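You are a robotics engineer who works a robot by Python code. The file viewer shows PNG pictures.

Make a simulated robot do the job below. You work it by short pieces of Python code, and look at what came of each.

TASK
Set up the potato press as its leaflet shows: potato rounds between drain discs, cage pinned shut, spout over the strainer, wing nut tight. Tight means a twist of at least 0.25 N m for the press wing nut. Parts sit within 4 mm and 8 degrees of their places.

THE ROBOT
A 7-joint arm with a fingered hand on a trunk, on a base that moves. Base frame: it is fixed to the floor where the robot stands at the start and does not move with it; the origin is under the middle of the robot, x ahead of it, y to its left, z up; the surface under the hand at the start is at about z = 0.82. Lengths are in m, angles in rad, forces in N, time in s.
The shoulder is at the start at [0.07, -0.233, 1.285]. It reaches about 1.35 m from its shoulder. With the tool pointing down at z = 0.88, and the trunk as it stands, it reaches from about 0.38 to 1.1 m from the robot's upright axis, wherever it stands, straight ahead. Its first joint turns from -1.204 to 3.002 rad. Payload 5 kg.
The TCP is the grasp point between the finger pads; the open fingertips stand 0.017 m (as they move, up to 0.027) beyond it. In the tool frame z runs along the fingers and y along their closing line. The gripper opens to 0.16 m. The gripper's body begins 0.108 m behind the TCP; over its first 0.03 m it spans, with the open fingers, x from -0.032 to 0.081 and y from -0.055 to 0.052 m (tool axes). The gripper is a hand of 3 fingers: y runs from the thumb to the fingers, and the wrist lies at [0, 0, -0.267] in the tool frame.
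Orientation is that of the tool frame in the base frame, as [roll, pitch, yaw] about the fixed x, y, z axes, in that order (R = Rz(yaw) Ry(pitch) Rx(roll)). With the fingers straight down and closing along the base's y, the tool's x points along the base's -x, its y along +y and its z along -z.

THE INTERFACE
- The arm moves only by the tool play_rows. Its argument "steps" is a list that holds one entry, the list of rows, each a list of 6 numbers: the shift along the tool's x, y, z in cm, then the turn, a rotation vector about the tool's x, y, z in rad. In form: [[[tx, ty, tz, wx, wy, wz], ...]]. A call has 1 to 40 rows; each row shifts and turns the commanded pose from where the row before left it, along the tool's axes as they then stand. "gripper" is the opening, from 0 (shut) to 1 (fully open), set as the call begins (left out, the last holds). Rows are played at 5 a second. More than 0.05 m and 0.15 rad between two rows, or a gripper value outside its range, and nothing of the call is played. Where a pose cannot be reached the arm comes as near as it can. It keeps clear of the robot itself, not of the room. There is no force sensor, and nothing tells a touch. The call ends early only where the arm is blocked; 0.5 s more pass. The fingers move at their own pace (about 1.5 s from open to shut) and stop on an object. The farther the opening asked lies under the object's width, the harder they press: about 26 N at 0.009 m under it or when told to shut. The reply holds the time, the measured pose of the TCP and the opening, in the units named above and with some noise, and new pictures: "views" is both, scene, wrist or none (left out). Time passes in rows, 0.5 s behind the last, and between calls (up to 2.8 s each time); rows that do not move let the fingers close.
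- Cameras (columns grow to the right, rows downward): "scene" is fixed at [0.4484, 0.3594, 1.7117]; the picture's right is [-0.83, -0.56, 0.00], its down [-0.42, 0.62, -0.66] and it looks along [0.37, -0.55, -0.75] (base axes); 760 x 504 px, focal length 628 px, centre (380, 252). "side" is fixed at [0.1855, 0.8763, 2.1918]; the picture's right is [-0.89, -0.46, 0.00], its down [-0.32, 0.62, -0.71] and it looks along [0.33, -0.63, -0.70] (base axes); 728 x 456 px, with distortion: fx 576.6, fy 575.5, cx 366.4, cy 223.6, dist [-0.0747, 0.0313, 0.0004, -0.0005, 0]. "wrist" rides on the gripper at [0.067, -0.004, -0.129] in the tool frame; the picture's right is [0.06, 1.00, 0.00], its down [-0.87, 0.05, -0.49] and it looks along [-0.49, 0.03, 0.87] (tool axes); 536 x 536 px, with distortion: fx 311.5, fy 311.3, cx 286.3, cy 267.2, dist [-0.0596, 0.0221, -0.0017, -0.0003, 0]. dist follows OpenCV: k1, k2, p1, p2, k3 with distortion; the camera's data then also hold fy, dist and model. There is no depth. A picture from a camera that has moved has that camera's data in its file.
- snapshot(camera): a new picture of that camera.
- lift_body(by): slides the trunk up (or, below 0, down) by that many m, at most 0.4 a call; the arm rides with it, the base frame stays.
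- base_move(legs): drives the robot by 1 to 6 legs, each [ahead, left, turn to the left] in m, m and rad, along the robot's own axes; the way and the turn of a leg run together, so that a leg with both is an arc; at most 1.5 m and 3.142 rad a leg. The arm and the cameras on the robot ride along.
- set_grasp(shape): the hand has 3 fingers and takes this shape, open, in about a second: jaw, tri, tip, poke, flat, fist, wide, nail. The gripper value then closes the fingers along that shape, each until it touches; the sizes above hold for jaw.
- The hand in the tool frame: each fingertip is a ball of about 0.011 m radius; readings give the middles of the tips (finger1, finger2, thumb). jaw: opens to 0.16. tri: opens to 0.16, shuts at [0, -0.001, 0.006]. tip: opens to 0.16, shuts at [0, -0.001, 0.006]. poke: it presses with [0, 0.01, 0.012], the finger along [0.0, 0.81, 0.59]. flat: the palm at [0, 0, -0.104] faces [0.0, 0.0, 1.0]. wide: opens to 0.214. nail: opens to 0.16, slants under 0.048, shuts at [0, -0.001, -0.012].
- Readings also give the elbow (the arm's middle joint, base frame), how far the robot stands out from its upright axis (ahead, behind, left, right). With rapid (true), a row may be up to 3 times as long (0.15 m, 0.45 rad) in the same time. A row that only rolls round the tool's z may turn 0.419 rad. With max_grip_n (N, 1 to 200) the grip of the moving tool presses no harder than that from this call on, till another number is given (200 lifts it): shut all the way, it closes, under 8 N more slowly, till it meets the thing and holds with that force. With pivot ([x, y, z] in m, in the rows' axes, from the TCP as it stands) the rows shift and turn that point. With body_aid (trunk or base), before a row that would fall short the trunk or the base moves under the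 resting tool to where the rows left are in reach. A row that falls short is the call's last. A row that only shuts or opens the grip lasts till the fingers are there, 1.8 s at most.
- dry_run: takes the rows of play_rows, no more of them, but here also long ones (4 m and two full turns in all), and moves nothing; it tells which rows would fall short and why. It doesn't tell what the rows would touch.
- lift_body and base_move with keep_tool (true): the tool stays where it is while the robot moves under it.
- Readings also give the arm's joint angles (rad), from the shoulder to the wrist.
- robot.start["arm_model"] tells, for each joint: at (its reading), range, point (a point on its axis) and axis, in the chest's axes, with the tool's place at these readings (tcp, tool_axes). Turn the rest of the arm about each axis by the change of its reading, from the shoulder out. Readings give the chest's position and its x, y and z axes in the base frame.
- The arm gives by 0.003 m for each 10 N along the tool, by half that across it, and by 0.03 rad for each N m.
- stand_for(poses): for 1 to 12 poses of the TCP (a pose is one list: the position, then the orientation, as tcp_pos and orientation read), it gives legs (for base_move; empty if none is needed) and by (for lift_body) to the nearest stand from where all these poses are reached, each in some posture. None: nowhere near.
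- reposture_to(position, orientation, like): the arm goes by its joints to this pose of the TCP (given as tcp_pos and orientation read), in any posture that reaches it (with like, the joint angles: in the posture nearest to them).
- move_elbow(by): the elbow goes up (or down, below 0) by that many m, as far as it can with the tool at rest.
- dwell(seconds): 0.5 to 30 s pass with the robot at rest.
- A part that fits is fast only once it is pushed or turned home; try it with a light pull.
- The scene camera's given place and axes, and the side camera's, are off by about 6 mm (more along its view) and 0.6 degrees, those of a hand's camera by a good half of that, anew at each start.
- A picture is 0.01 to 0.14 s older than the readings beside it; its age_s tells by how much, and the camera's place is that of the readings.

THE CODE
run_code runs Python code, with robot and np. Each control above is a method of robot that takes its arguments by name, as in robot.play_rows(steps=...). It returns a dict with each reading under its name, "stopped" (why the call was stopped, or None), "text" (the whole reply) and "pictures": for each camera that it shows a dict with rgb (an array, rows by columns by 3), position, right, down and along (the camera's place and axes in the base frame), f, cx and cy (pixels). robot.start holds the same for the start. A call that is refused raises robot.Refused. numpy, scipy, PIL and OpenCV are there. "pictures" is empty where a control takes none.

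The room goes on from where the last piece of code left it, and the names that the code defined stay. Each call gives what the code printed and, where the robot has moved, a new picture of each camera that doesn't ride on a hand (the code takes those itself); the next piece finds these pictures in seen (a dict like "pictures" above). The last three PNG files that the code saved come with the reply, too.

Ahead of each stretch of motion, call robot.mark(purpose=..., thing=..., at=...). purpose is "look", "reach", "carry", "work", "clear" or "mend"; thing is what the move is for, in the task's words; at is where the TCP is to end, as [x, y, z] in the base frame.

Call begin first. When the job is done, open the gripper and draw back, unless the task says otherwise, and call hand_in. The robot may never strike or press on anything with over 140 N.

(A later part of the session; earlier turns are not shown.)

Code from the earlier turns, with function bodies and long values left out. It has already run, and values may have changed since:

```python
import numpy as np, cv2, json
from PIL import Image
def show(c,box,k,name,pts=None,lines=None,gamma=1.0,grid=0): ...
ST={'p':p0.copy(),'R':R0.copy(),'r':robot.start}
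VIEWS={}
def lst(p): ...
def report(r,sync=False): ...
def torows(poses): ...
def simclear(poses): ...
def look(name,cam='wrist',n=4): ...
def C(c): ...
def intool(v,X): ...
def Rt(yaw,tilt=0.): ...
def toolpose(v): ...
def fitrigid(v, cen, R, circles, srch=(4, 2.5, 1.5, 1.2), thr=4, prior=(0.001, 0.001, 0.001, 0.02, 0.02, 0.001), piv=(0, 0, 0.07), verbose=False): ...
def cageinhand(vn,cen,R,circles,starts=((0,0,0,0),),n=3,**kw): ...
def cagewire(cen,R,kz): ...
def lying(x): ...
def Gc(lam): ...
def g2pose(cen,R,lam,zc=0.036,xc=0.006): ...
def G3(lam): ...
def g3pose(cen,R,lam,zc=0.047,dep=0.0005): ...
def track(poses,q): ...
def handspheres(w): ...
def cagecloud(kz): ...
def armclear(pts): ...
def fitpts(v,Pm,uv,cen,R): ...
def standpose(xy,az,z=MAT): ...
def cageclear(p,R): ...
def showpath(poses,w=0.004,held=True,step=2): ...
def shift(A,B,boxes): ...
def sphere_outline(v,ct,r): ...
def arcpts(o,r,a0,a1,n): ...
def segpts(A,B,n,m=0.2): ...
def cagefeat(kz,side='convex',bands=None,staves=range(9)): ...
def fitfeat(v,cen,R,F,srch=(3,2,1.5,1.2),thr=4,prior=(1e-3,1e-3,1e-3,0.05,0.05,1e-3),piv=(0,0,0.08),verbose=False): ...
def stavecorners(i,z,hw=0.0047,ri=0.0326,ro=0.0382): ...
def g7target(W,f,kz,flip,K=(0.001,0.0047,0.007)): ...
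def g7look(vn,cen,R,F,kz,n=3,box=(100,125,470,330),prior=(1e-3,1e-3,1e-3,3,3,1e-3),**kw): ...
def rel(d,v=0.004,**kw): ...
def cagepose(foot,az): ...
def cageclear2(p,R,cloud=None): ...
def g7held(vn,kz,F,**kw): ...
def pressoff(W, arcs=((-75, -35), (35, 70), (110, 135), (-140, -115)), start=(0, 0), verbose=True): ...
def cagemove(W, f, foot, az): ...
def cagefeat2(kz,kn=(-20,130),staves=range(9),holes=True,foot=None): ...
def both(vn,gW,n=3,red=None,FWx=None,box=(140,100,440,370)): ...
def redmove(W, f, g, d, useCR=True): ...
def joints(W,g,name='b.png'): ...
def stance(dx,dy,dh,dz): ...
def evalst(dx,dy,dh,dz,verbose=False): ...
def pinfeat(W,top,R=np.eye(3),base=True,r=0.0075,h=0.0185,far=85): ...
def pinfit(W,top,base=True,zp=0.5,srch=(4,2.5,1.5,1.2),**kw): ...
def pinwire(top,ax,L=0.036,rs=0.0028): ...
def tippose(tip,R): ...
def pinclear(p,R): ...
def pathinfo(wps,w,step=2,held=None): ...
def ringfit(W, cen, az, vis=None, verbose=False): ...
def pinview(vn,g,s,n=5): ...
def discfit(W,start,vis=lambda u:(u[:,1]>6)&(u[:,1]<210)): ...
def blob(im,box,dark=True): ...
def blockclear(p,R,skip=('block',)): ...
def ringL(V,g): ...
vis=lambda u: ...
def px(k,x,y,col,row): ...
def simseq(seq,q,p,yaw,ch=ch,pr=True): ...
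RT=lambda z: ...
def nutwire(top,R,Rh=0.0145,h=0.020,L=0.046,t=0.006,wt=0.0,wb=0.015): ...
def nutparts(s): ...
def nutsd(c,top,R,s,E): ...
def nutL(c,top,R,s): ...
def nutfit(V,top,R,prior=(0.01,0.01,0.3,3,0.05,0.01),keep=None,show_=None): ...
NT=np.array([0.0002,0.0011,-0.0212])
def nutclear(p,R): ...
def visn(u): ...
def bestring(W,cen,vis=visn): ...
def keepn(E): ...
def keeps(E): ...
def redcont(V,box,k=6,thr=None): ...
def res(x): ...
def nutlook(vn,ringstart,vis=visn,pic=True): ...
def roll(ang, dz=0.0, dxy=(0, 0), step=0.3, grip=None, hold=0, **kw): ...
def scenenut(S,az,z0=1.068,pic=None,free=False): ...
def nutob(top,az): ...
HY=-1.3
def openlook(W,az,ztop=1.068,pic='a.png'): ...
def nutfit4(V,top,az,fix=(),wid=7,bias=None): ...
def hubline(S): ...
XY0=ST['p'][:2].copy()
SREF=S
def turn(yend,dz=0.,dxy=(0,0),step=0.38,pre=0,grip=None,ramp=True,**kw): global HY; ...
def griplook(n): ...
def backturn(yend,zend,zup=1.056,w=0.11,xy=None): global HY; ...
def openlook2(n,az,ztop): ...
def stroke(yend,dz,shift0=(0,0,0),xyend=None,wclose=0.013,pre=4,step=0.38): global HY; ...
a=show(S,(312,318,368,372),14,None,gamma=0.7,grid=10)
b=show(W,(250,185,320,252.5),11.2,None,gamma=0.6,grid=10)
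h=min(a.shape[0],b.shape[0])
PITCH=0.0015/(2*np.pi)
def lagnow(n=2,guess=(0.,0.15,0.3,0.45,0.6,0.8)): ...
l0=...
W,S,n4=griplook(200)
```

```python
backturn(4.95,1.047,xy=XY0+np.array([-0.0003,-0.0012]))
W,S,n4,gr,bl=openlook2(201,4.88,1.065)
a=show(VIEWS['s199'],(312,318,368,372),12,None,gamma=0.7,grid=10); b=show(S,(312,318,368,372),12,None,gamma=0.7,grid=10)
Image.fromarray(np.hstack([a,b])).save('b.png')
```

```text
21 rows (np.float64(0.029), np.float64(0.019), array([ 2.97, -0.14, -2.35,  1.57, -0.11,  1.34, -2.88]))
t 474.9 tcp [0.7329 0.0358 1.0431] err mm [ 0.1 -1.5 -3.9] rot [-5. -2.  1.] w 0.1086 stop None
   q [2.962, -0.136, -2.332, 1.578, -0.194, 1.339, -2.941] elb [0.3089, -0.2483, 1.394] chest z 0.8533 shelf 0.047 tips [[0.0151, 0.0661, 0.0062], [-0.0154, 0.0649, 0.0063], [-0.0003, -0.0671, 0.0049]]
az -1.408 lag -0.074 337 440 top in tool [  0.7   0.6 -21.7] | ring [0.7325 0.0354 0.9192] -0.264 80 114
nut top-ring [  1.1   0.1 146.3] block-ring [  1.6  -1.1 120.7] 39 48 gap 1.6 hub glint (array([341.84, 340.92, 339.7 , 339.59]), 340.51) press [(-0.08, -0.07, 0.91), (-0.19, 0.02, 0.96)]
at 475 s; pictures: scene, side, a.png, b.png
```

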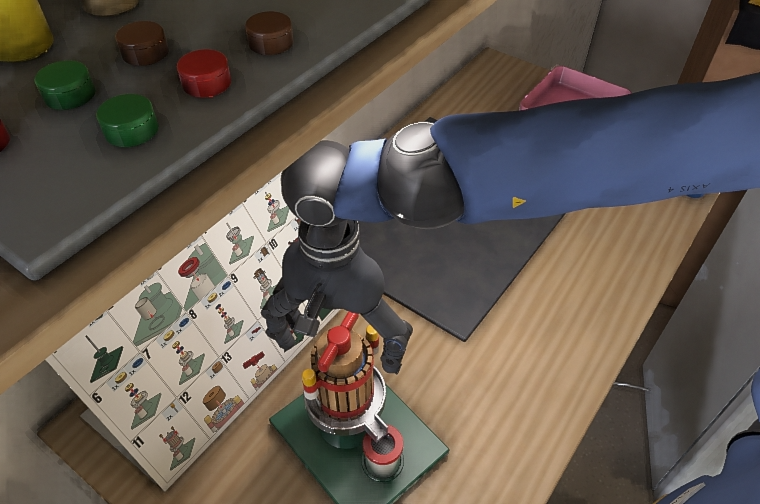

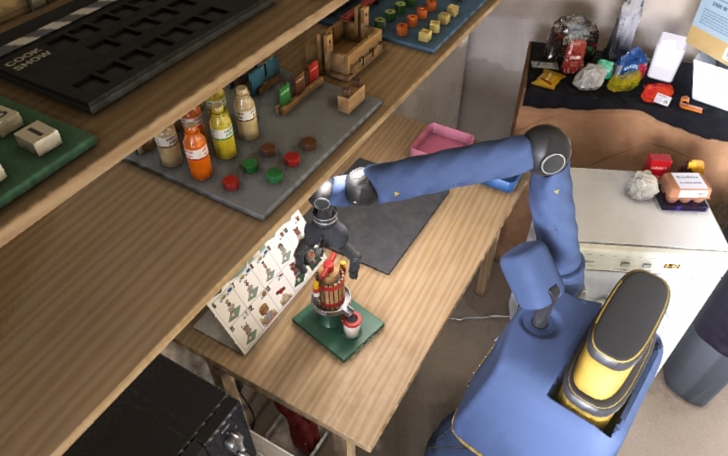

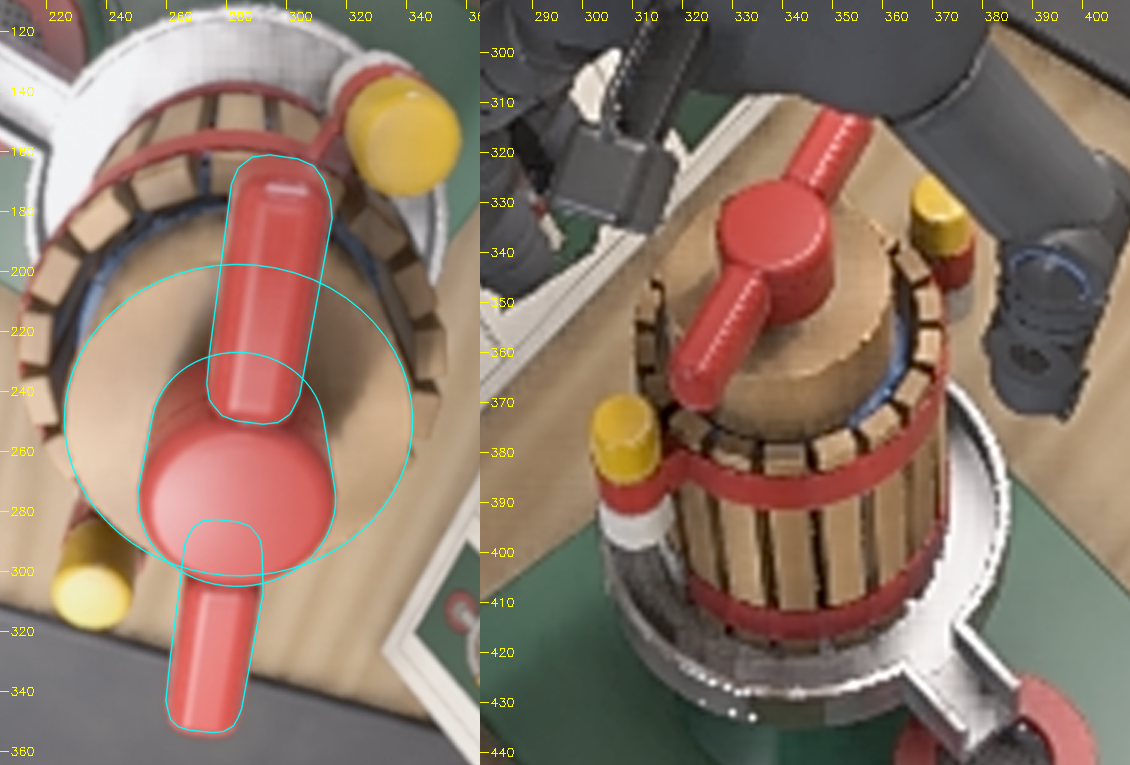

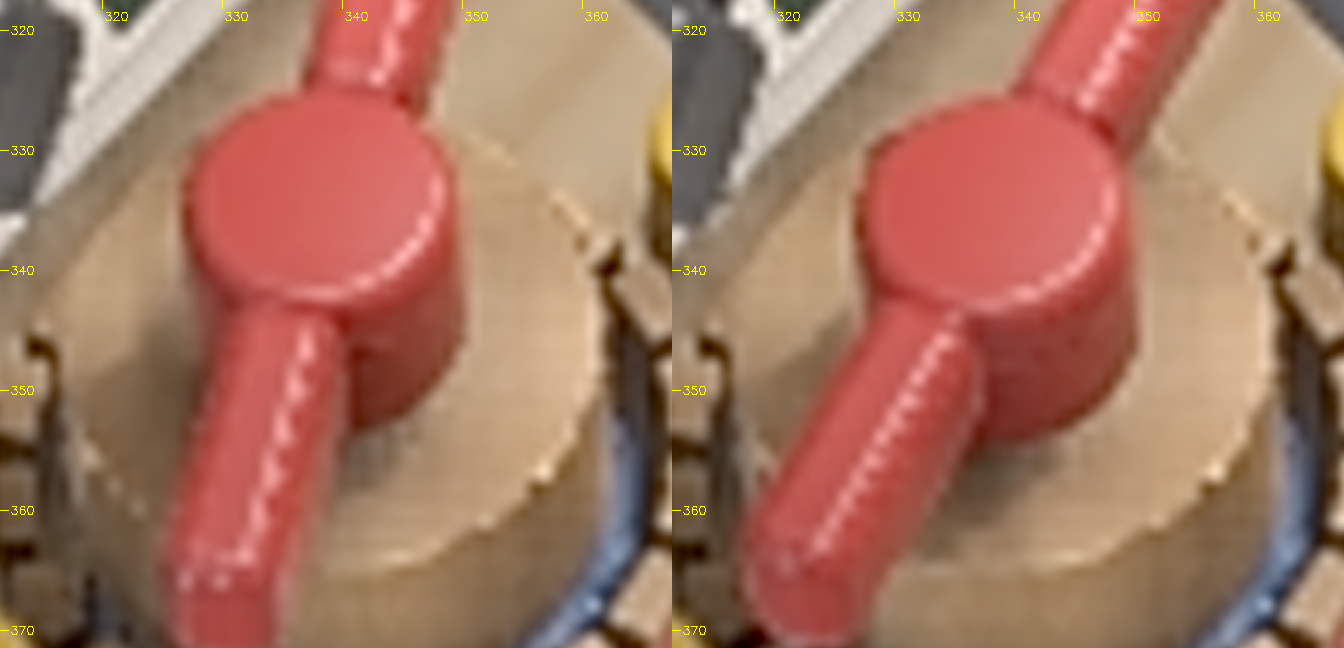

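```python
robot.mark(purpose='work',thing='press wing nut',at=lst(np.r_[XY0,ST['p'][2]-0.0015]))
l0=-0.074; dxy=XY0-ST['p'][:2]
for i,y in enumerate(np.linspace(4.95,-1.58,8)[1:]):
    kw=dict(pre=5,grip=0.013,max_grip_n=200) if i==0 else {}
    turn(y,-0.933*PITCH,dxy/4 if i<4 else (0,0),step=0.24,**kw); l,n4,W=lagnow(guess=(-0.15,0,0.15,0.3,0.45,0.6,0.8)); print('   lag',round(l,3),n4['n'],intool(W,n4['top']))
    if l-l0>0.06: break
    l0=l
W,S,n4=griplook(202)
```

```text
9 rows (np.float64(0.044), np.float64(0.028), array([ 2.9 , -0.1 , -2.2 ,  1.55, -0.59,  1.32, -2.27]))
t 479.1 tcp [0.7331 0.0369 1.0452] err mm [ 0.2 -0.7 -1.6] rot [-3.  3. -7.] w 0.0165 stop None
   q [2.901, -0.11, -2.213, 1.553, -0.565, 1.323, -2.253] elb [0.3313, -0.2675, 1.389] chest z 0.8534 shelf 0.046 tips [[0.0147, 0.0172, -0.0111], [-0.015, 0.0182, -0.0122], [0.0001, -0.0233, -0.013]]
   lag -0.038 248 [ 0.0011  0.0006 -0.0227]
4 rows (np.float64(0.041), np.float64(0.024), array([ 2.82, -0.09, -2.08,  1.51, -0.94,  1.27, -1.58]))
t 480.3 tcp [0.736  0.0364 1.0428] err mm [ 3.1 -1.5 -3.8] rot [-4. -6. -5.] w 0.0164 stop None
   q [2.827, -0.093, -2.087, 1.515, -0.929, 1.272, -1.566] elb [0.3663, -0.2814, 1.3777] chest z 0.8538 shelf 0.045 tips [[0.0155, 0.0158, -0.0119], [-0.0153, 0.0181, -0.0109], [-0.0003, -0.022, -0.0133]]
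   lag 0.128 247 [-0.0005  0.0012 -0.021 ]
lag 0.121 248 419 top in tool [ -0.6   1.2 -20.8] tool err [-0.1 -2.1 -1.9] hub glint (array([341.82, 342.81, 342.84, 340.51]), 342.0) press [(-0.01, -0.09, 0.95), (0.16, -0.1, 0.99)]
at 480 s; pictures: scene, side, a.png
```

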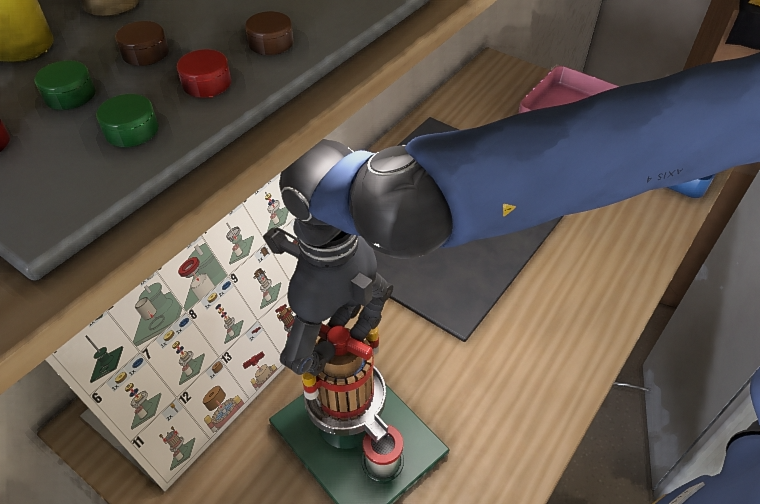

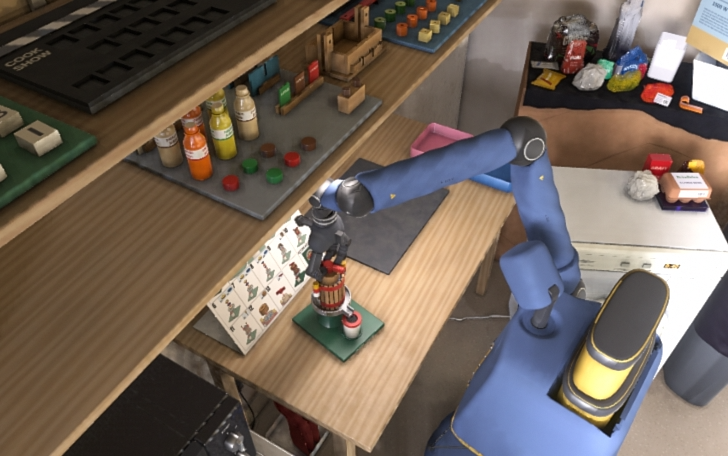

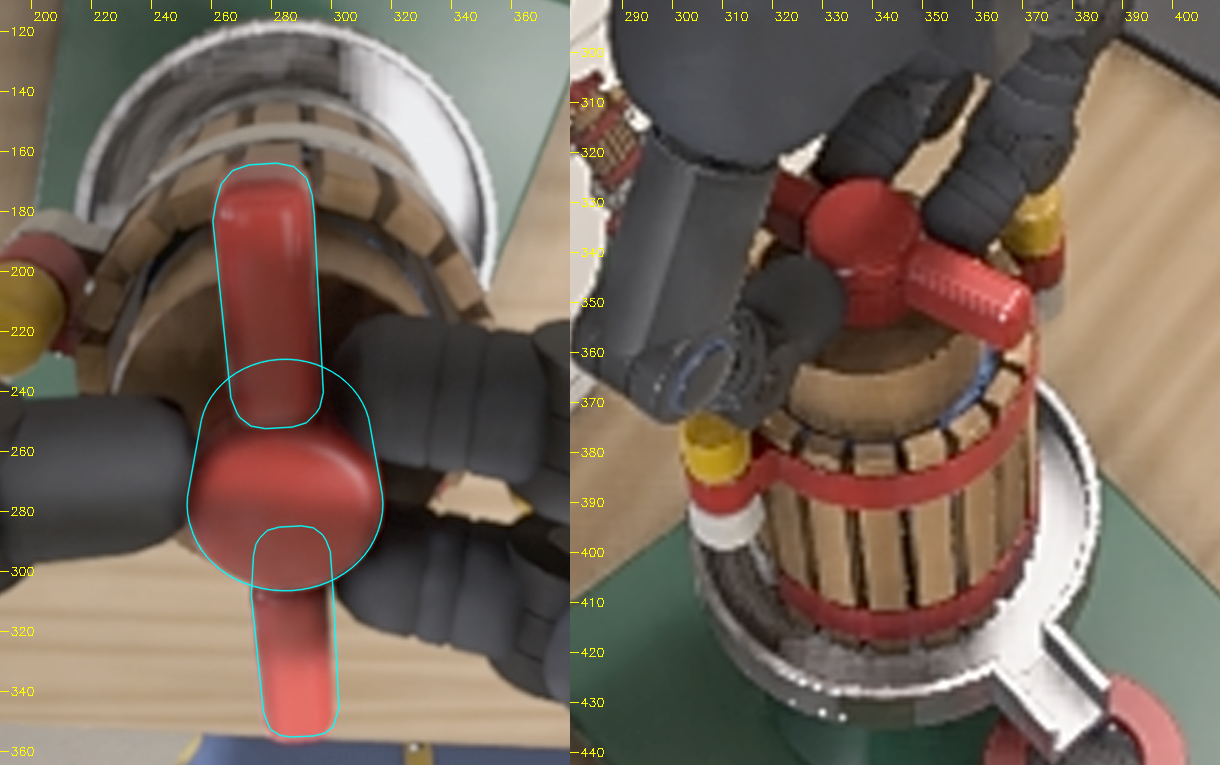

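```python
HIST=[]
def probe(n):
    W=look('w%d'%n,n=6); p,Rw=toolpose(W); S=look('s%d'%n,'scene',n=8); yaw=np.arctan2(-Rw[1,0],-Rw[0,0]); wrap=lambda a:(a+np.pi)%(2*np.pi)-np.pi
    n4=max([nutfit4(W,p+Rw@NT,yaw+a) for a in (0,0.15,0.3,0.45,0.6,0.8)],key=lambda f:f['n']); lag=wrap(n4['az']-yaw)
    HIST.append((n,round(HY,3),round(float(wrap(yaw-HY))*1000,1),round(float(lag),3),round(float(HY+wrap(yaw-HY)+lag),3),ST['r']['width'],ST['r']['fingertips']))
    for h in HIST[-6:]: print('view %d cmd yaw %.3f hand behind %.1f mrad lag %.3f nut az %.3f w'%h[:5],h[5],h[6])
    print('top in tool',(intool(W,n4['top'])*1000).round(1),'press',shift(SREF,S,[(318,392,355,430),(372,425,405,480),(420,430,452,470),(268,405,290,435)]))
    a=show(W,(190,110,380,365),3,None,gamma=0.7,grid=20,lines=n4['L']); b=show(S,(280,290,410,443),5,None,gamma=0.8,grid=10)
    Image.fromarray(np.hstack([a,b])).save('a.png'); return W,S
W,S=probe(203)
turn(HY-0.3,0,(0.0005,0),step=0.1,pre=2,grip=0.0,max_grip_n=200)
W,S=probe(204)
```

```text
view 203 cmd yaw 3.084 hand behind -6.7 mrad lag 0.128 nut az 3.205 w 0.0164 [[0.0155, 0.0158, -0.0119], [-0.0153, 0.0181, -0.0109], [-0.0003, -0.022, -0.0133]]
top in tool [ -0.6   1.2 -20.9] press [(-0.01, -0.09, 0.95), (0.14, -0.08, 0.99), (-0.05, 0.03, 1.0), (0.29, -0.06, 0.98)]
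5 rows (np.float64(0.039), np.float64(0.027), array([ 2.8 , -0.08, -2.04,  1.5 , -1.04,  1.26, -1.34]))
t 481.7 tcp [0.7358 0.0369 1.0439] err mm [ 2.4 -1.  -2.7] rot [-9. -3.  5.] w 0.0159 stop None
   q [2.801, -0.093, -2.053, 1.496, -1.038, 1.258, -1.351] elb [0.3776, -0.2828, 1.3735] chest z 0.8538 shelf 0.042 tips [[0.0155, 0.0158, -0.0119], [-0.0153, 0.0181, -0.0109], [0.0002, -0.0218, -0.0138]]
view 203 cmd yaw 3.084 hand behind -6.7 mrad lag 0.128 nut az 3.205 w 0.0164 [[0.0155, 0.0158, -0.0119], [-0.0153, 0.0181, -0.0109], [-0.0003, -0.022, -0.0133]]
view 204 cmd yaw 2.784 hand behind 4.0 mrad lag 0.149 nut az 2.938 w 0.0159 [[0.0155, 0.0158, -0.0119], [-0.0153, 0.0181, -0.0109], [0.0002, -0.0218, -0.0138]]
top in tool [ -0.8   1.3 -21.5] press [(-0.04, -0.17, 0.98), (0.16, -0.06, 0.99), (-0.02, 0.03, 1.0), (0.25, -0.02, 0.98)]
at 482 s; pictures: scene, side, a.png
```

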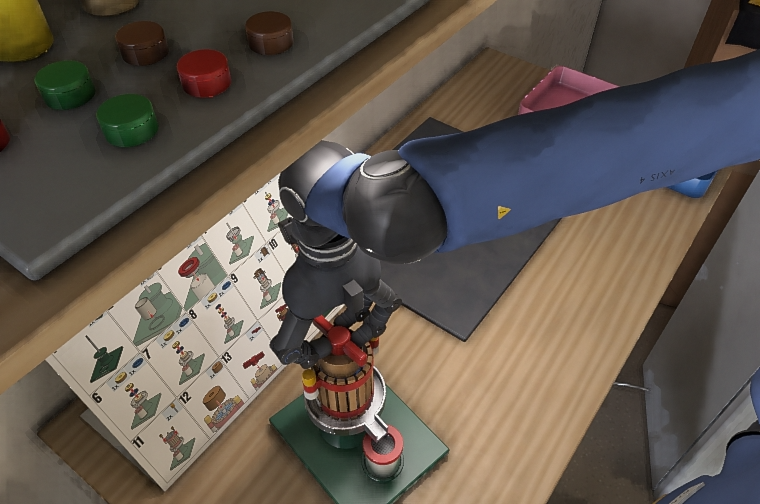

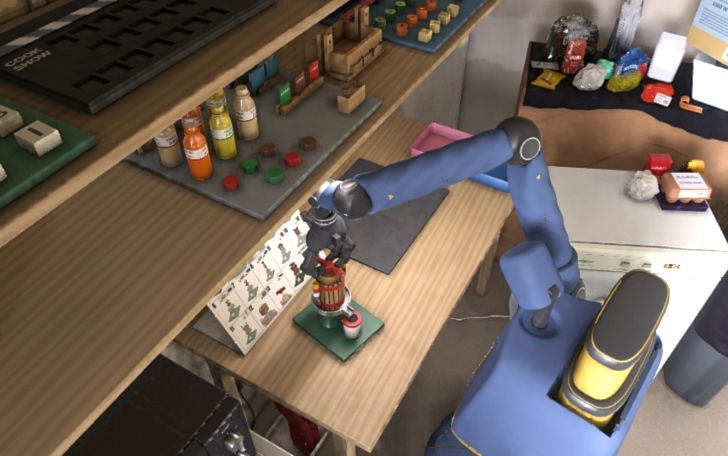

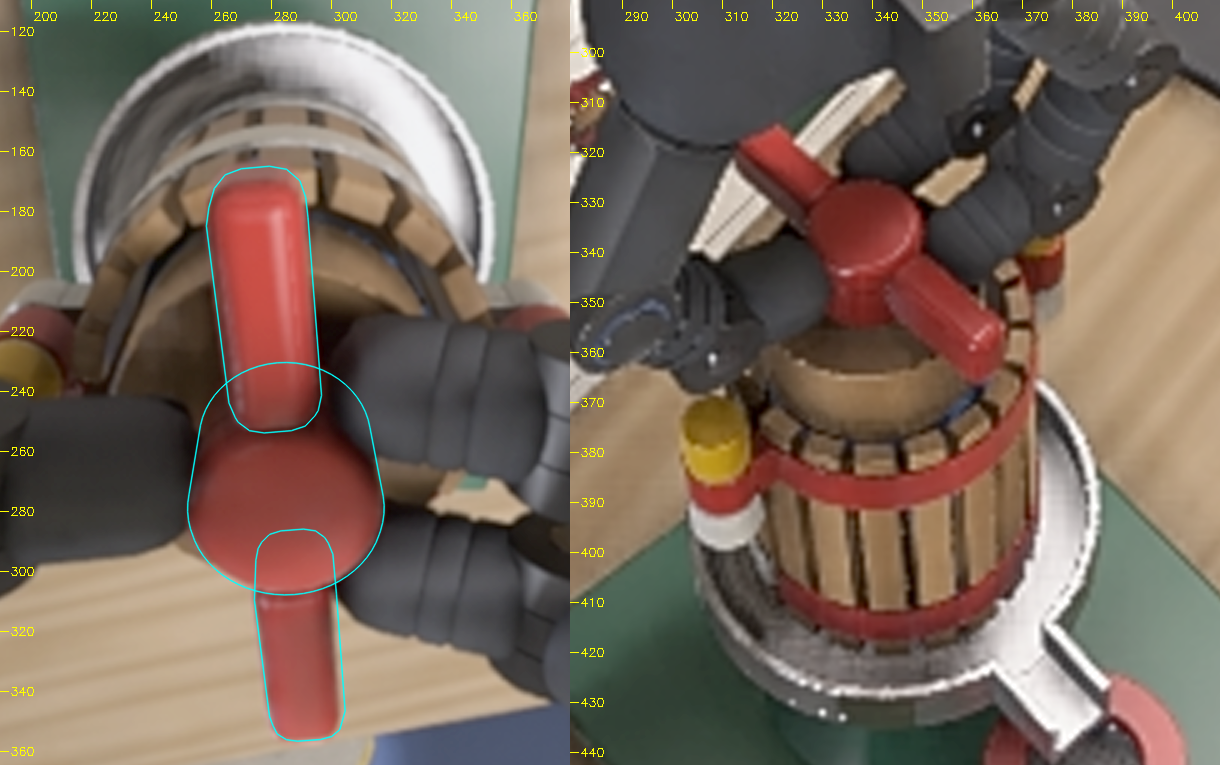

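```python
turn(HY-0.2,0,step=0.07)
W,S=probe(205)
```

```text
3 rows (np.float64(0.037), np.float64(0.025), array([ 2.77, -0.08, -2.01,  1.49, -1.11,  1.24, -1.18]))
t 482.6 tcp [0.7358 0.0366 1.0439] err mm [ 2.4 -1.3 -2.7] rot [-4.  2.  0.] w 0.0159 stop None
   q [2.779, -0.089, -2.021, 1.482, -1.112, 1.244, -1.194] elb [0.3889, -0.2848, 1.3711] chest z 0.8537 shelf 0.039 tips [[0.0155, 0.0158, -0.0119], [-0.0153, 0.0181, -0.0109], [0.0002, -0.0218, -0.0138]]
view 203 cmd yaw 3.084 hand behind -6.7 mrad lag 0.128 nut az 3.205 w 0.0164 [[0.0155, 0.0158, -0.0119], [-0.0153, 0.0181, -0.0109], [-0.0003, -0.022, -0.0133]]
view 204 cmd yaw 2.784 hand behind 4.0 mrad lag 0.149 nut az 2.938 w 0.0159 [[0.0155, 0.0158, -0.0119], [-0.0153, 0.0181, -0.0109], [0.0002, -0.0218, -0.0138]]
view 205 cmd yaw 2.584 hand behind 0.4 mrad lag 0.166 nut az 2.750 w 0.0159 [[0.0155, 0.0158, -0.0119], [-0.0153, 0.0181, -0.0109], [0.0002, -0.0218, -0.0138]]
top in tool [ -1.2   1.2 -20.3] press [(-0.04, -0.21, 0.98), (0.09, -0.01, 0.98), (-0.02, 0.02, 1.0), (0.2, 0.0, 0.98)]
at 483 s; pictures: scene, side, a.png
```

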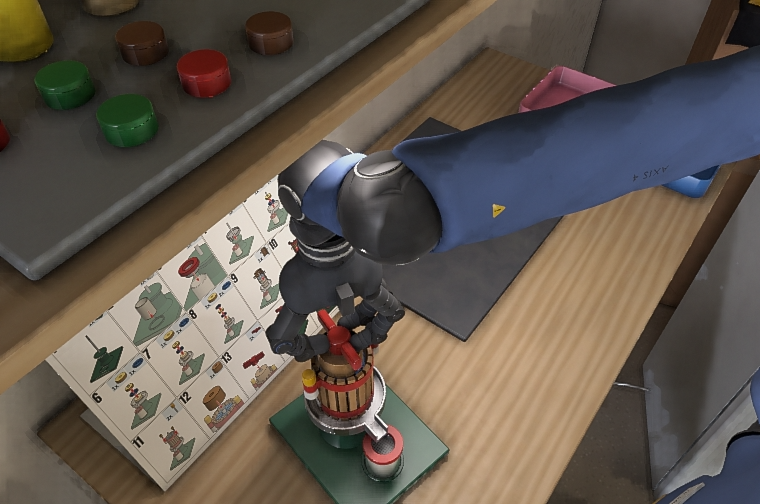

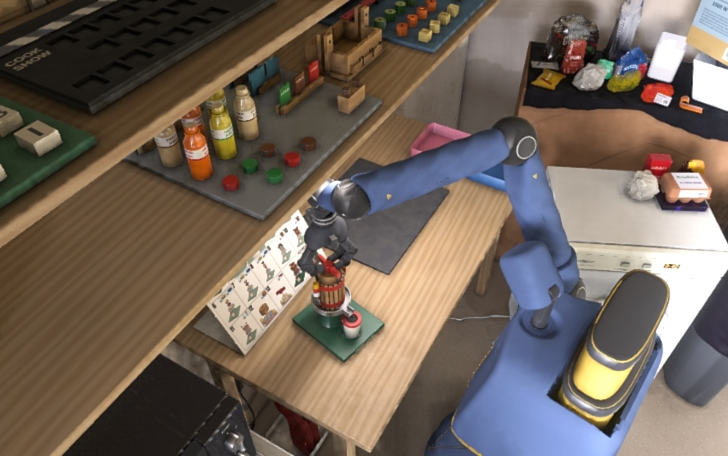

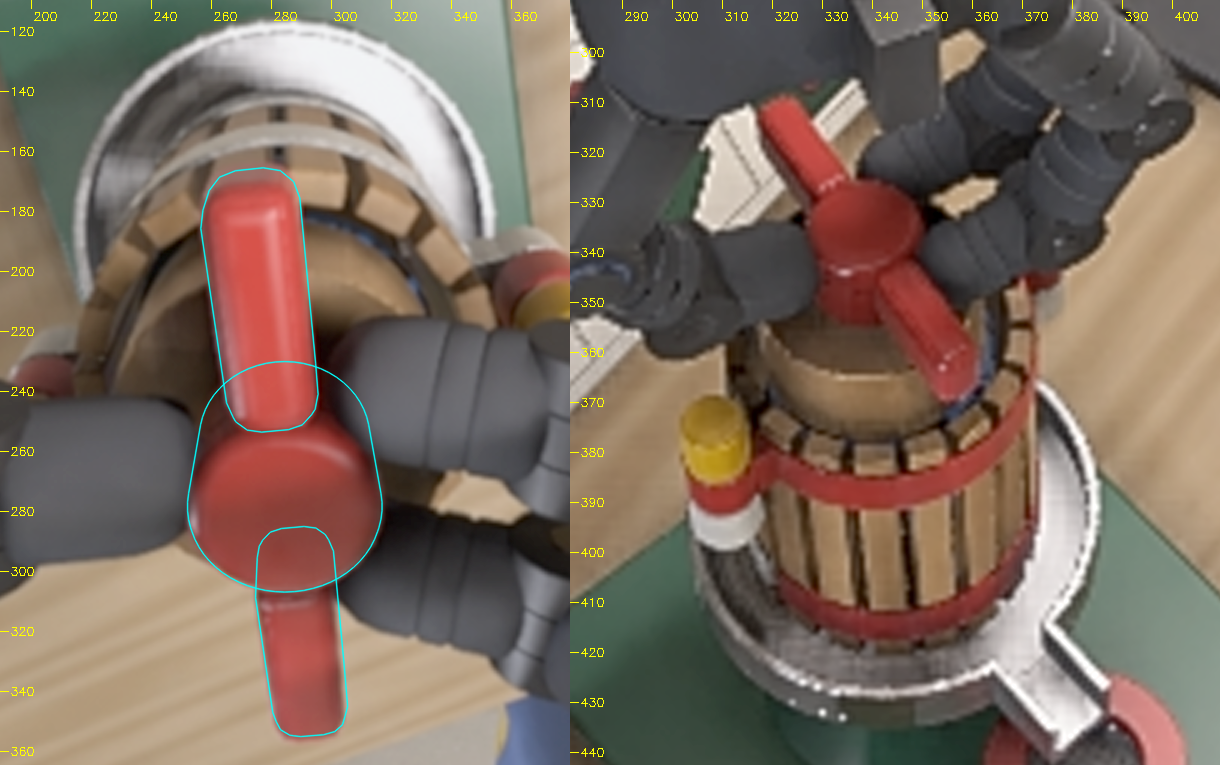

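```python
n=206
for i in range(3):
    turn(HY-0.5,-0.5*PITCH,(-0.0004,0.0002) if i==0 else (0,0),step=0.13)
    W,S=probe(n); n+=1
    if HIST[-1][3]-HIST[-2][3]>0.06 or HIST[-1][2]>9: break
```

```text
4 rows (np.float64(0.032), np.float64(0.025), array([ 2.72, -0.08, -1.93,  1.45, -1.28,  1.19, -0.79]))
t 484.0 tcp [0.7363 0.033  1.043 ] err mm [ 3.3 -5.1 -3.4] rot [-3.  6.  2.] w 0.0149 stop None
   q [2.744, -0.086, -1.976, 1.459, -1.232, 1.218, -0.777] elb [0.4039, -0.2881, 1.3603] chest z 0.8532 shelf 0.036 tips [[0.0147, 0.0137, -0.0121], [-0.0152, 0.0203, -0.0108], [0.0002, -0.0218, -0.0138]]
view 203 cmd yaw 3.084 hand behind -6.7 mrad lag 0.128 nut az 3.205 w 0.0164 [[0.0155, 0.0158, -0.0119], [-0.0153, 0.0181, -0.0109], [-0.0003, -0.022, -0.0133]]
view 204 cmd yaw 2.784 hand behind 4.0 mrad lag 0.149 nut az 2.938 w 0.0159 [[0.0155, 0.0158, -0.0119], [-0.0153, 0.0181, -0.0109], [0.0002, -0.0218, -0.0138]]
view 205 cmd yaw 2.584 hand behind 0.4 mrad lag 0.166 nut az 2.750 w 0.0159 [[0.0155, 0.0158, -0.0119], [-0.0153, 0.0181, -0.0109], [0.0002, -0.0218, -0.0138]]
view 206 cmd yaw 2.084 hand behind 5.1 mrad lag 0.374 nut az 2.463 w 0.0149 [[0.0147, 0.0137, -0.0121], [-0.0152, 0.0203, -0.0108], [0.0002, -0.0218, -0.0138]]
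top in tool [ -1.7   1.1 -22.5] press [(-0.03, -0.17, 0.98), (-0.15, 0.19, 0.96), (-0.01, 0.02, 1.0), (0.2, -0.07, 0.99)]
at 484 s; pictures: scene, side, a.png
```

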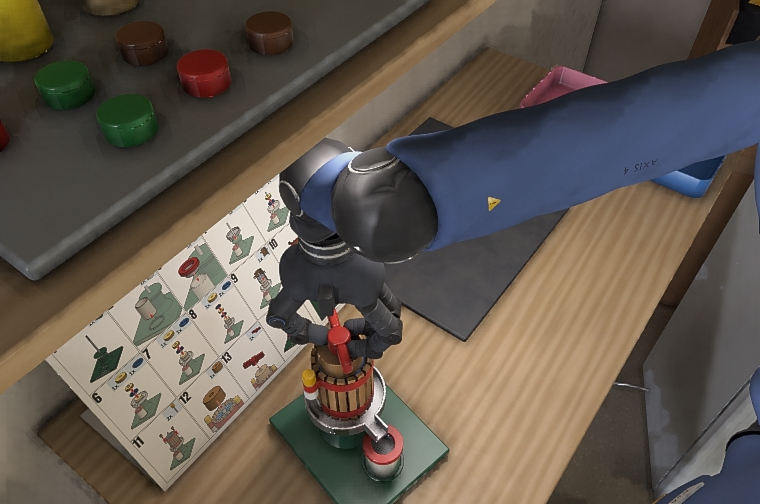

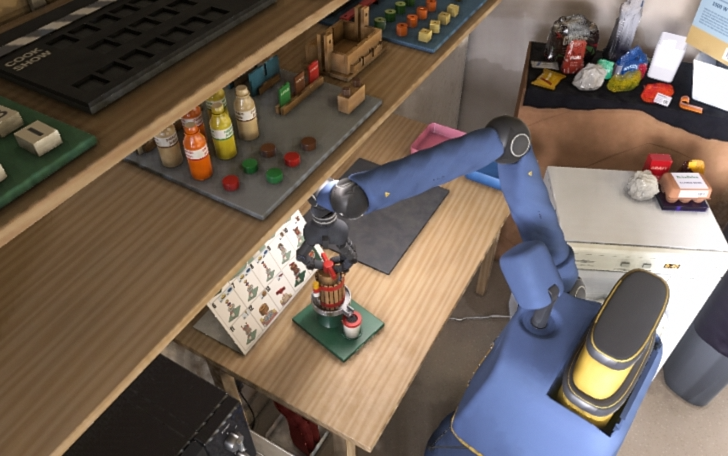

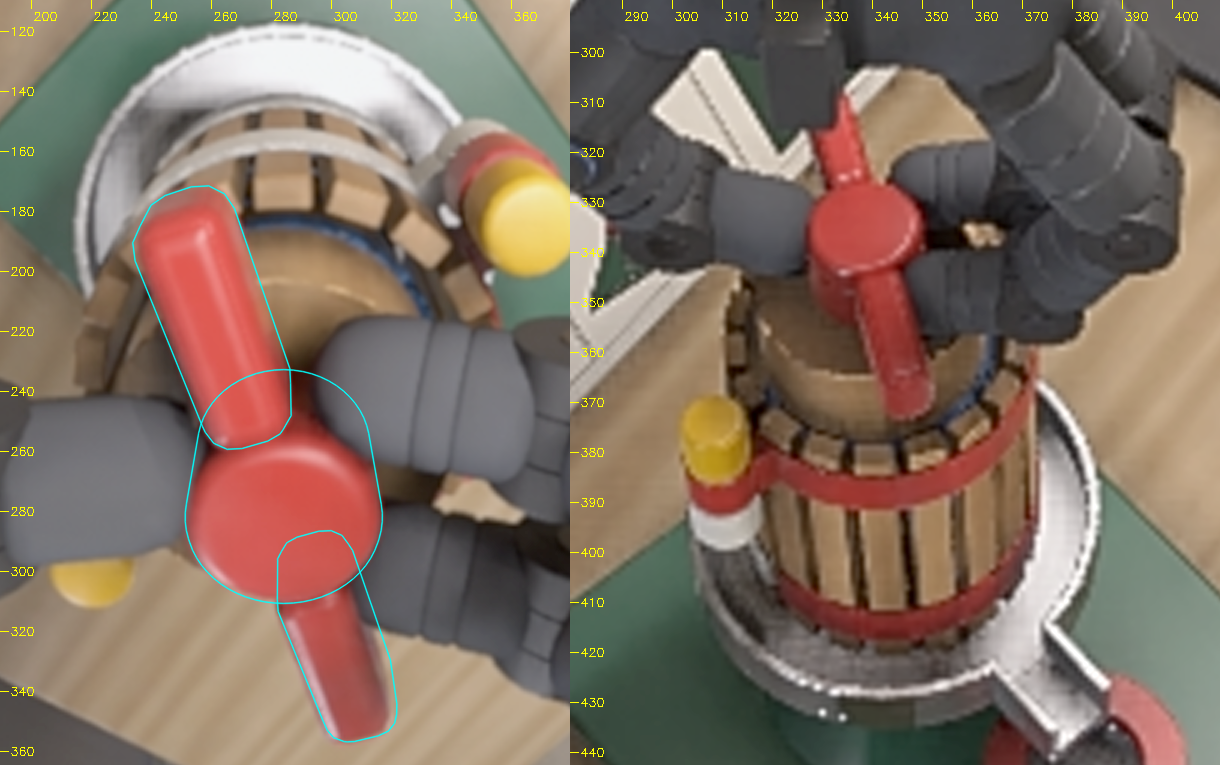

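```python
print(((toolpose(W)[0]-ST['p'])*1000).round(1))
turn(HY-0.2,0,step=0.05)
W,S=probe(207); print(((toolpose(W)[0]-ST['p'])*1000).round(1))
```

```text
[ 1.9 -1.9 -4. ]
4 rows (np.float64(0.032), np.float64(0.028), array([ 2.72, -0.08, -1.93,  1.45, -1.3 ,  1.19, -0.59]))
t 485.0 tcp [0.7349 0.0327 1.0426] err mm [ 1.9 -5.4 -3.8] rot [-1. -1.  8.] w 0.0145 stop None
   q [2.742, -0.077, -1.97, 1.47, -1.22, 1.208, -0.562] elb [0.4043, -0.2932, 1.3642] chest z 0.8534 shelf 0.037 tips [[0.0146, 0.0125, -0.0121], [-0.0152, 0.0203, -0.0108], [-0.0005, -0.0217, -0.0134]]
view 203 cmd yaw 3.084 hand behind -6.7 mrad lag 0.128 nut az 3.205 w 0.0164 [[0.0155, 0.0158, -0.0119], [-0.0153, 0.0181, -0.0109], [-0.0003, -0.022, -0.0133]]
view 204 cmd yaw 2.784 hand behind 4.0 mrad lag 0.149 nut az 2.938 w 0.0159 [[0.0155, 0.0158, -0.0119], [-0.0153, 0.0181, -0.0109], [0.0002, -0.0218, -0.0138]]
view 205 cmd yaw 2.584 hand behind 0.4 mrad lag 0.166 nut az 2.750 w 0.0159 [[0.0155, 0.0158, -0.0119], [-0.0153, 0.0181, -0.0109], [0.0002, -0.0218, -0.0138]]
view 206 cmd yaw 2.084 hand behind 5.1 mrad lag 0.374 nut az 2.463 w 0.0149 [[0.0147, 0.0137, -0.0121], [-0.0152, 0.0203, -0.0108], [0.0002, -0.0218, -0.0138]]
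view 207 cmd yaw 1.884 hand behind 7.0 mrad lag 0.435 nut az 2.326 w 0.0145 [[0.0146, 0.0125, -0.0121], [-0.0152, 0.0203, -0.0108], [-0.0005, -0.0217, -0.0134]]
top in tool [ -2.4   0.8 -22.5] press [(-0.05, -0.15, 0.98), (-0.27, 0.22, 0.94), (-0.03, 0.03, 1.0), (0.22, -0.11, 0.99)]
[ 1.1 -3.8 -3.4]
at 485 s; pictures: scene, side, a.png
```

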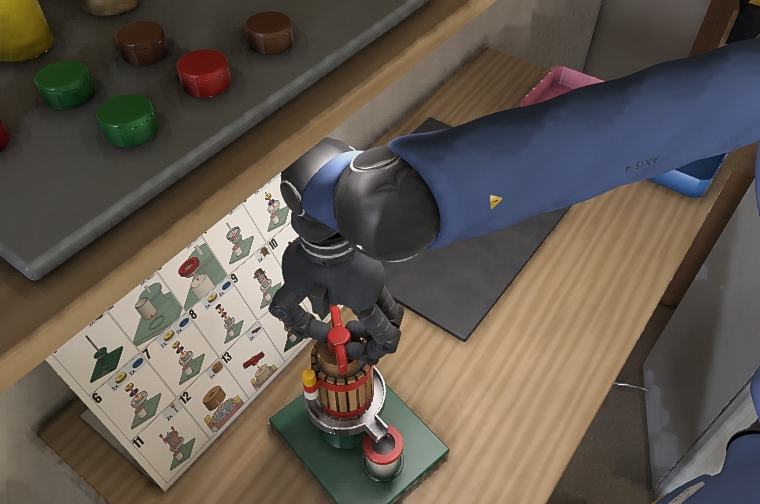

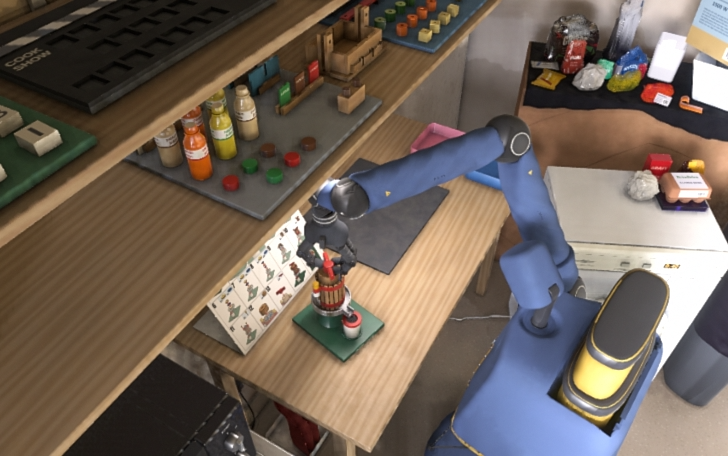

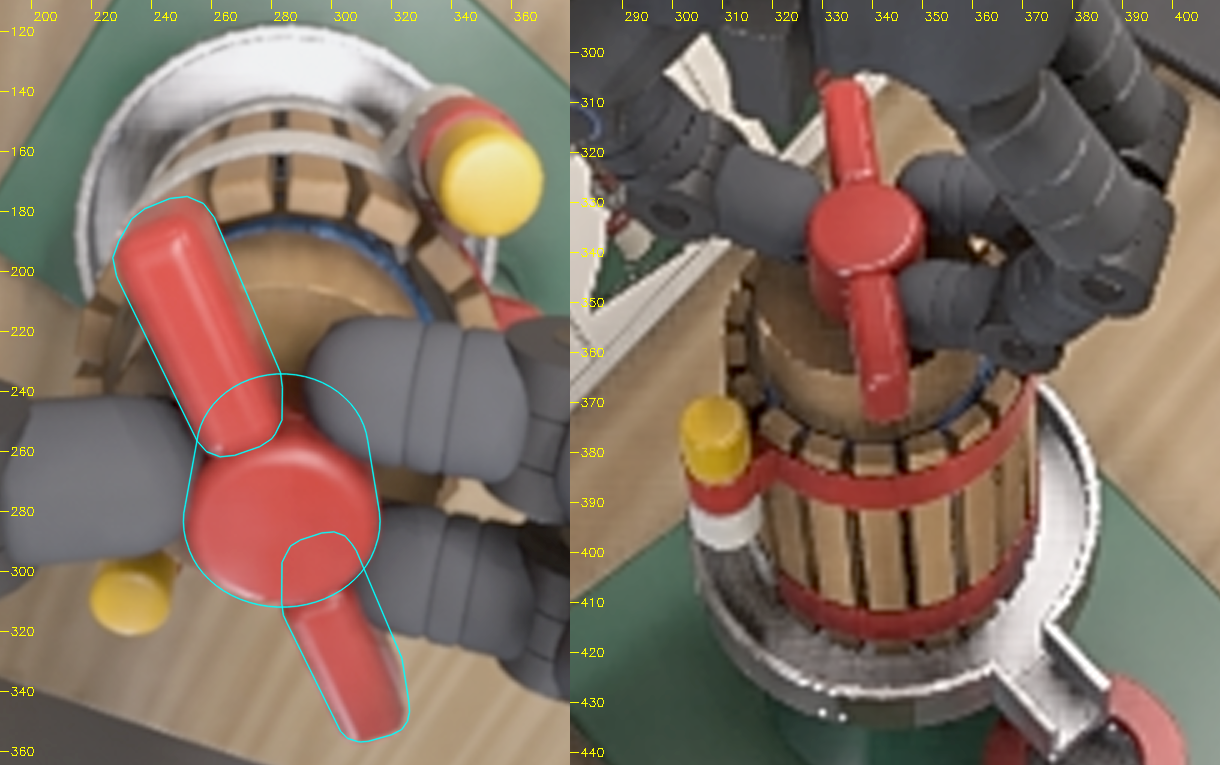

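```python
turn(HY-0.25,0,step=0.0625)
W,S=probe(208); print(((toolpose(W)[0]-ST['p'])*1000).round(1))
```

```text
4 rows (np.float64(0.032), np.float64(0.025), array([ 2.72, -0.08, -1.93,  1.45, -1.3 ,  1.19, -0.35]))
t 486.1 tcp [0.7342 0.0321 1.043 ] err mm [ 1.2 -6.  -3.4] rot [ 0. -2. 10.] w 0.0151 stop None
   q [2.738, -0.075, -1.963, 1.473, -1.225, 1.199, -0.312] elb [0.4066, -0.2949, 1.3641] chest z 0.8554 shelf 0.037 tips [[0.0147, 0.0103, -0.0128], [-0.0148, 0.0219, -0.0126], [-0.0005, -0.0217, -0.0134]]
view 203 cmd yaw 3.084 hand behind -6.7 mrad lag 0.128 nut az 3.205 w 0.0164 [[0.0155, 0.0158, -0.0119], [-0.0153, 0.0181, -0.0109], [-0.0003, -0.022, -0.0133]]
view 204 cmd yaw 2.784 hand behind 4.0 mrad lag 0.149 nut az 2.938 w 0.0159 [[0.0155, 0.0158, -0.0119], [-0.0153, 0.0181, -0.0109], [0.0002, -0.0218, -0.0138]]
view 205 cmd yaw 2.584 hand behind 0.4 mrad lag 0.166 nut az 2.750 w 0.0159 [[0.0155, 0.0158, -0.0119], [-0.0153, 0.0181, -0.0109], [0.0002, -0.0218, -0.0138]]
view 206 cmd yaw 2.084 hand behind 5.1 mrad lag 0.374 nut az 2.463 w 0.0149 [[0.0147, 0.0137, -0.0121], [-0.0152, 0.0203, -0.0108], [0.0002, -0.0218, -0.0138]]
view 207 cmd yaw 1.884 hand behind 7.0 mrad lag 0.435 nut az 2.326 w 0.0145 [[0.0146, 0.0125, -0.0121], [-0.0152, 0.0203, -0.0108], [-0.0005, -0.0217, -0.0134]]
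view 208 cmd yaw 1.634 hand behind 7.9 mrad lag 0.496 nut az 2.138 w 0.0151 [[0.0147, 0.0103, -0.0128], [-0.0148, 0.0219, -0.0126], [-0.0005, -0.0217, -0.0134]]
top in tool [ -3.    0.6 -23. ] press [(-0.05, -0.18, 0.98), (-0.1, 0.1, 0.98), (-0.02, 0.03, 1.0), (0.21, -0.03, 0.99)]
[ 0.2 -5.1 -4.6]
at 486 s; pictures: scene, side, a.png
```

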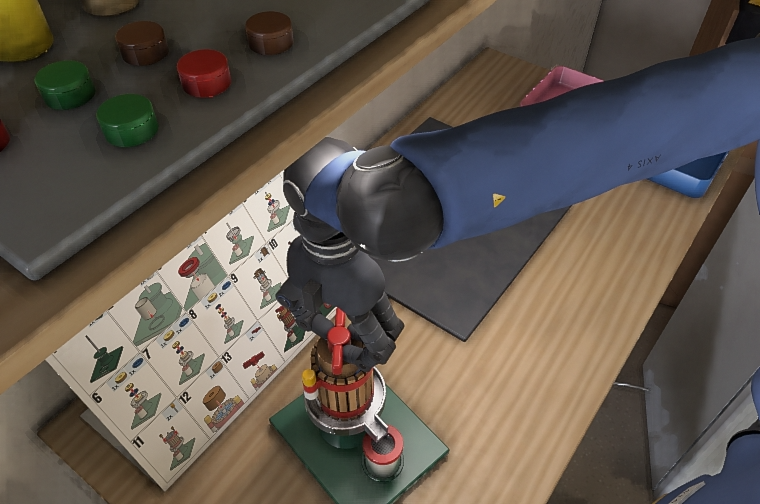

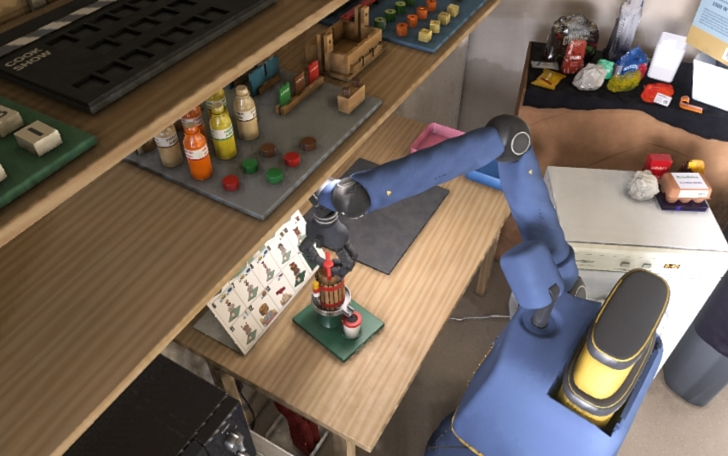

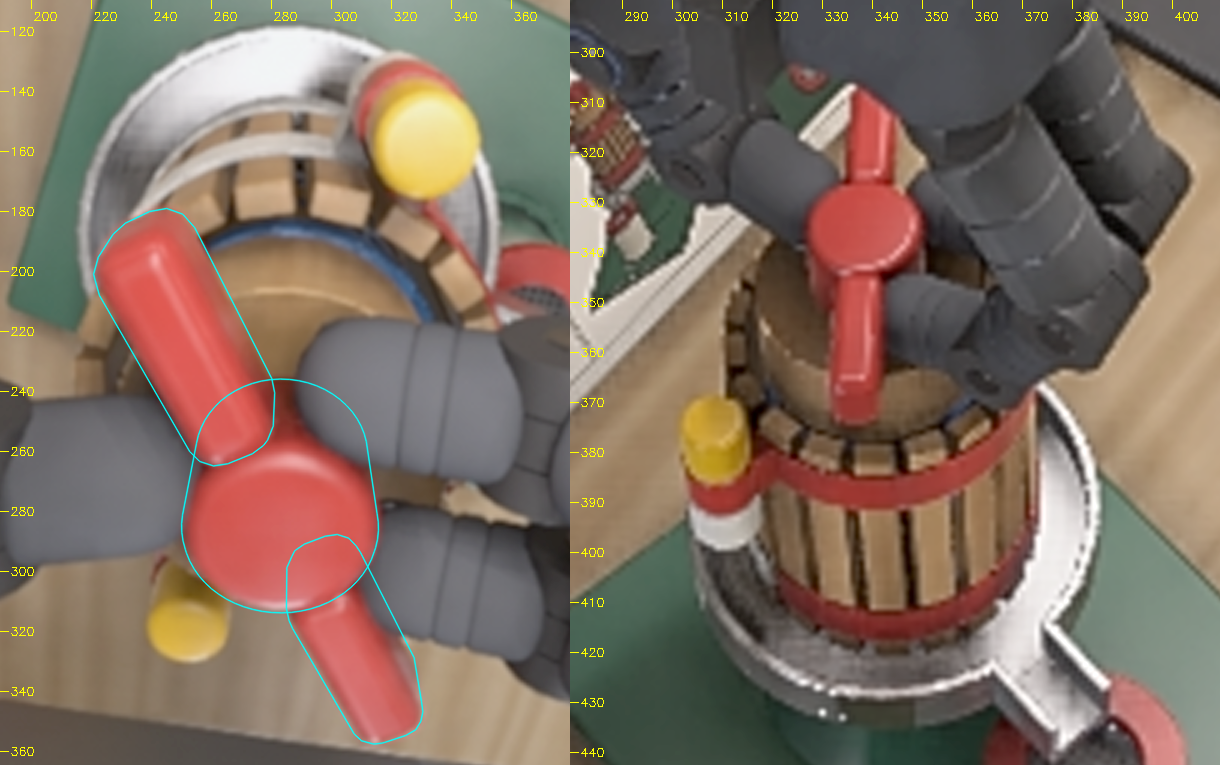

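```python
d=Rt(HY-0.2)[:2,0]*0.0045
turn(HY-0.45,0.0005,d,step=0.065)
W,S=probe(209); print(((toolpose(W)[0]-ST['p'])*1000).round(1))
```

```text
7 rows (np.float64(0.029), np.float64(0.025), array([ 2.69, -0.07, -1.89,  1.44, -1.36,  1.16,  0.07]))
t 487.9 tcp [0.7318 0.0299 1.0428] err mm [-0.6 -3.7 -4.1] rot [ 3.  3. 15.] w 0.0139 stop None
   q [2.74, -0.07, -1.965, 1.475, -1.225, 1.206, 0.127] elb [0.4049, -0.2981, 1.3589] chest z 0.8542 shelf 0.038 tips [[0.015, 0.0091, -0.015], [-0.015, 0.0229, -0.0094], [-0.0005, -0.021, -0.0137]]
view 204 cmd yaw 2.784 hand behind 4.0 mrad lag 0.149 nut az 2.938 w 0.0159 [[0.0155, 0.0158, -0.0119], [-0.0153, 0.0181, -0.0109], [0.0002, -0.0218, -0.0138]]
view 205 cmd yaw 2.584 hand behind 0.4 mrad lag 0.166 nut az 2.750 w 0.0159 [[0.0155, 0.0158, -0.0119], [-0.0153, 0.0181, -0.0109], [0.0002, -0.0218, -0.0138]]
view 206 cmd yaw 2.084 hand behind 5.1 mrad lag 0.374 nut az 2.463 w 0.0149 [[0.0147, 0.0137, -0.0121], [-0.0152, 0.0203, -0.0108], [0.0002, -0.0218, -0.0138]]
view 207 cmd yaw 1.884 hand behind 7.0 mrad lag 0.435 nut az 2.326 w 0.0145 [[0.0146, 0.0125, -0.0121], [-0.0152, 0.0203, -0.0108], [-0.0005, -0.0217, -0.0134]]
view 208 cmd yaw 1.634 hand behind 7.9 mrad lag 0.496 nut az 2.138 w 0.0151 [[0.0147, 0.0103, -0.0128], [-0.0148, 0.0219, -0.0126], [-0.0005, -0.0217, -0.0134]]
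view 209 cmd yaw 1.184 hand behind 16.5 mrad lag 0.605 nut az 1.806 w 0.0139 [[0.015, 0.0091, -0.015], [-0.015, 0.0229, -0.0094], [-0.0005, -0.021, -0.0137]]
top in tool [ -3.9   1.1 -22.1] press [(-0.06, -0.14, 0.98), (0.08, -0.01, 0.99), (-0.02, 0.04, 1.0), (0.18, -0.0, 0.99)]
[-1.1 -1.9 -2.9]
at 488 s; pictures: scene, side, a.png
```

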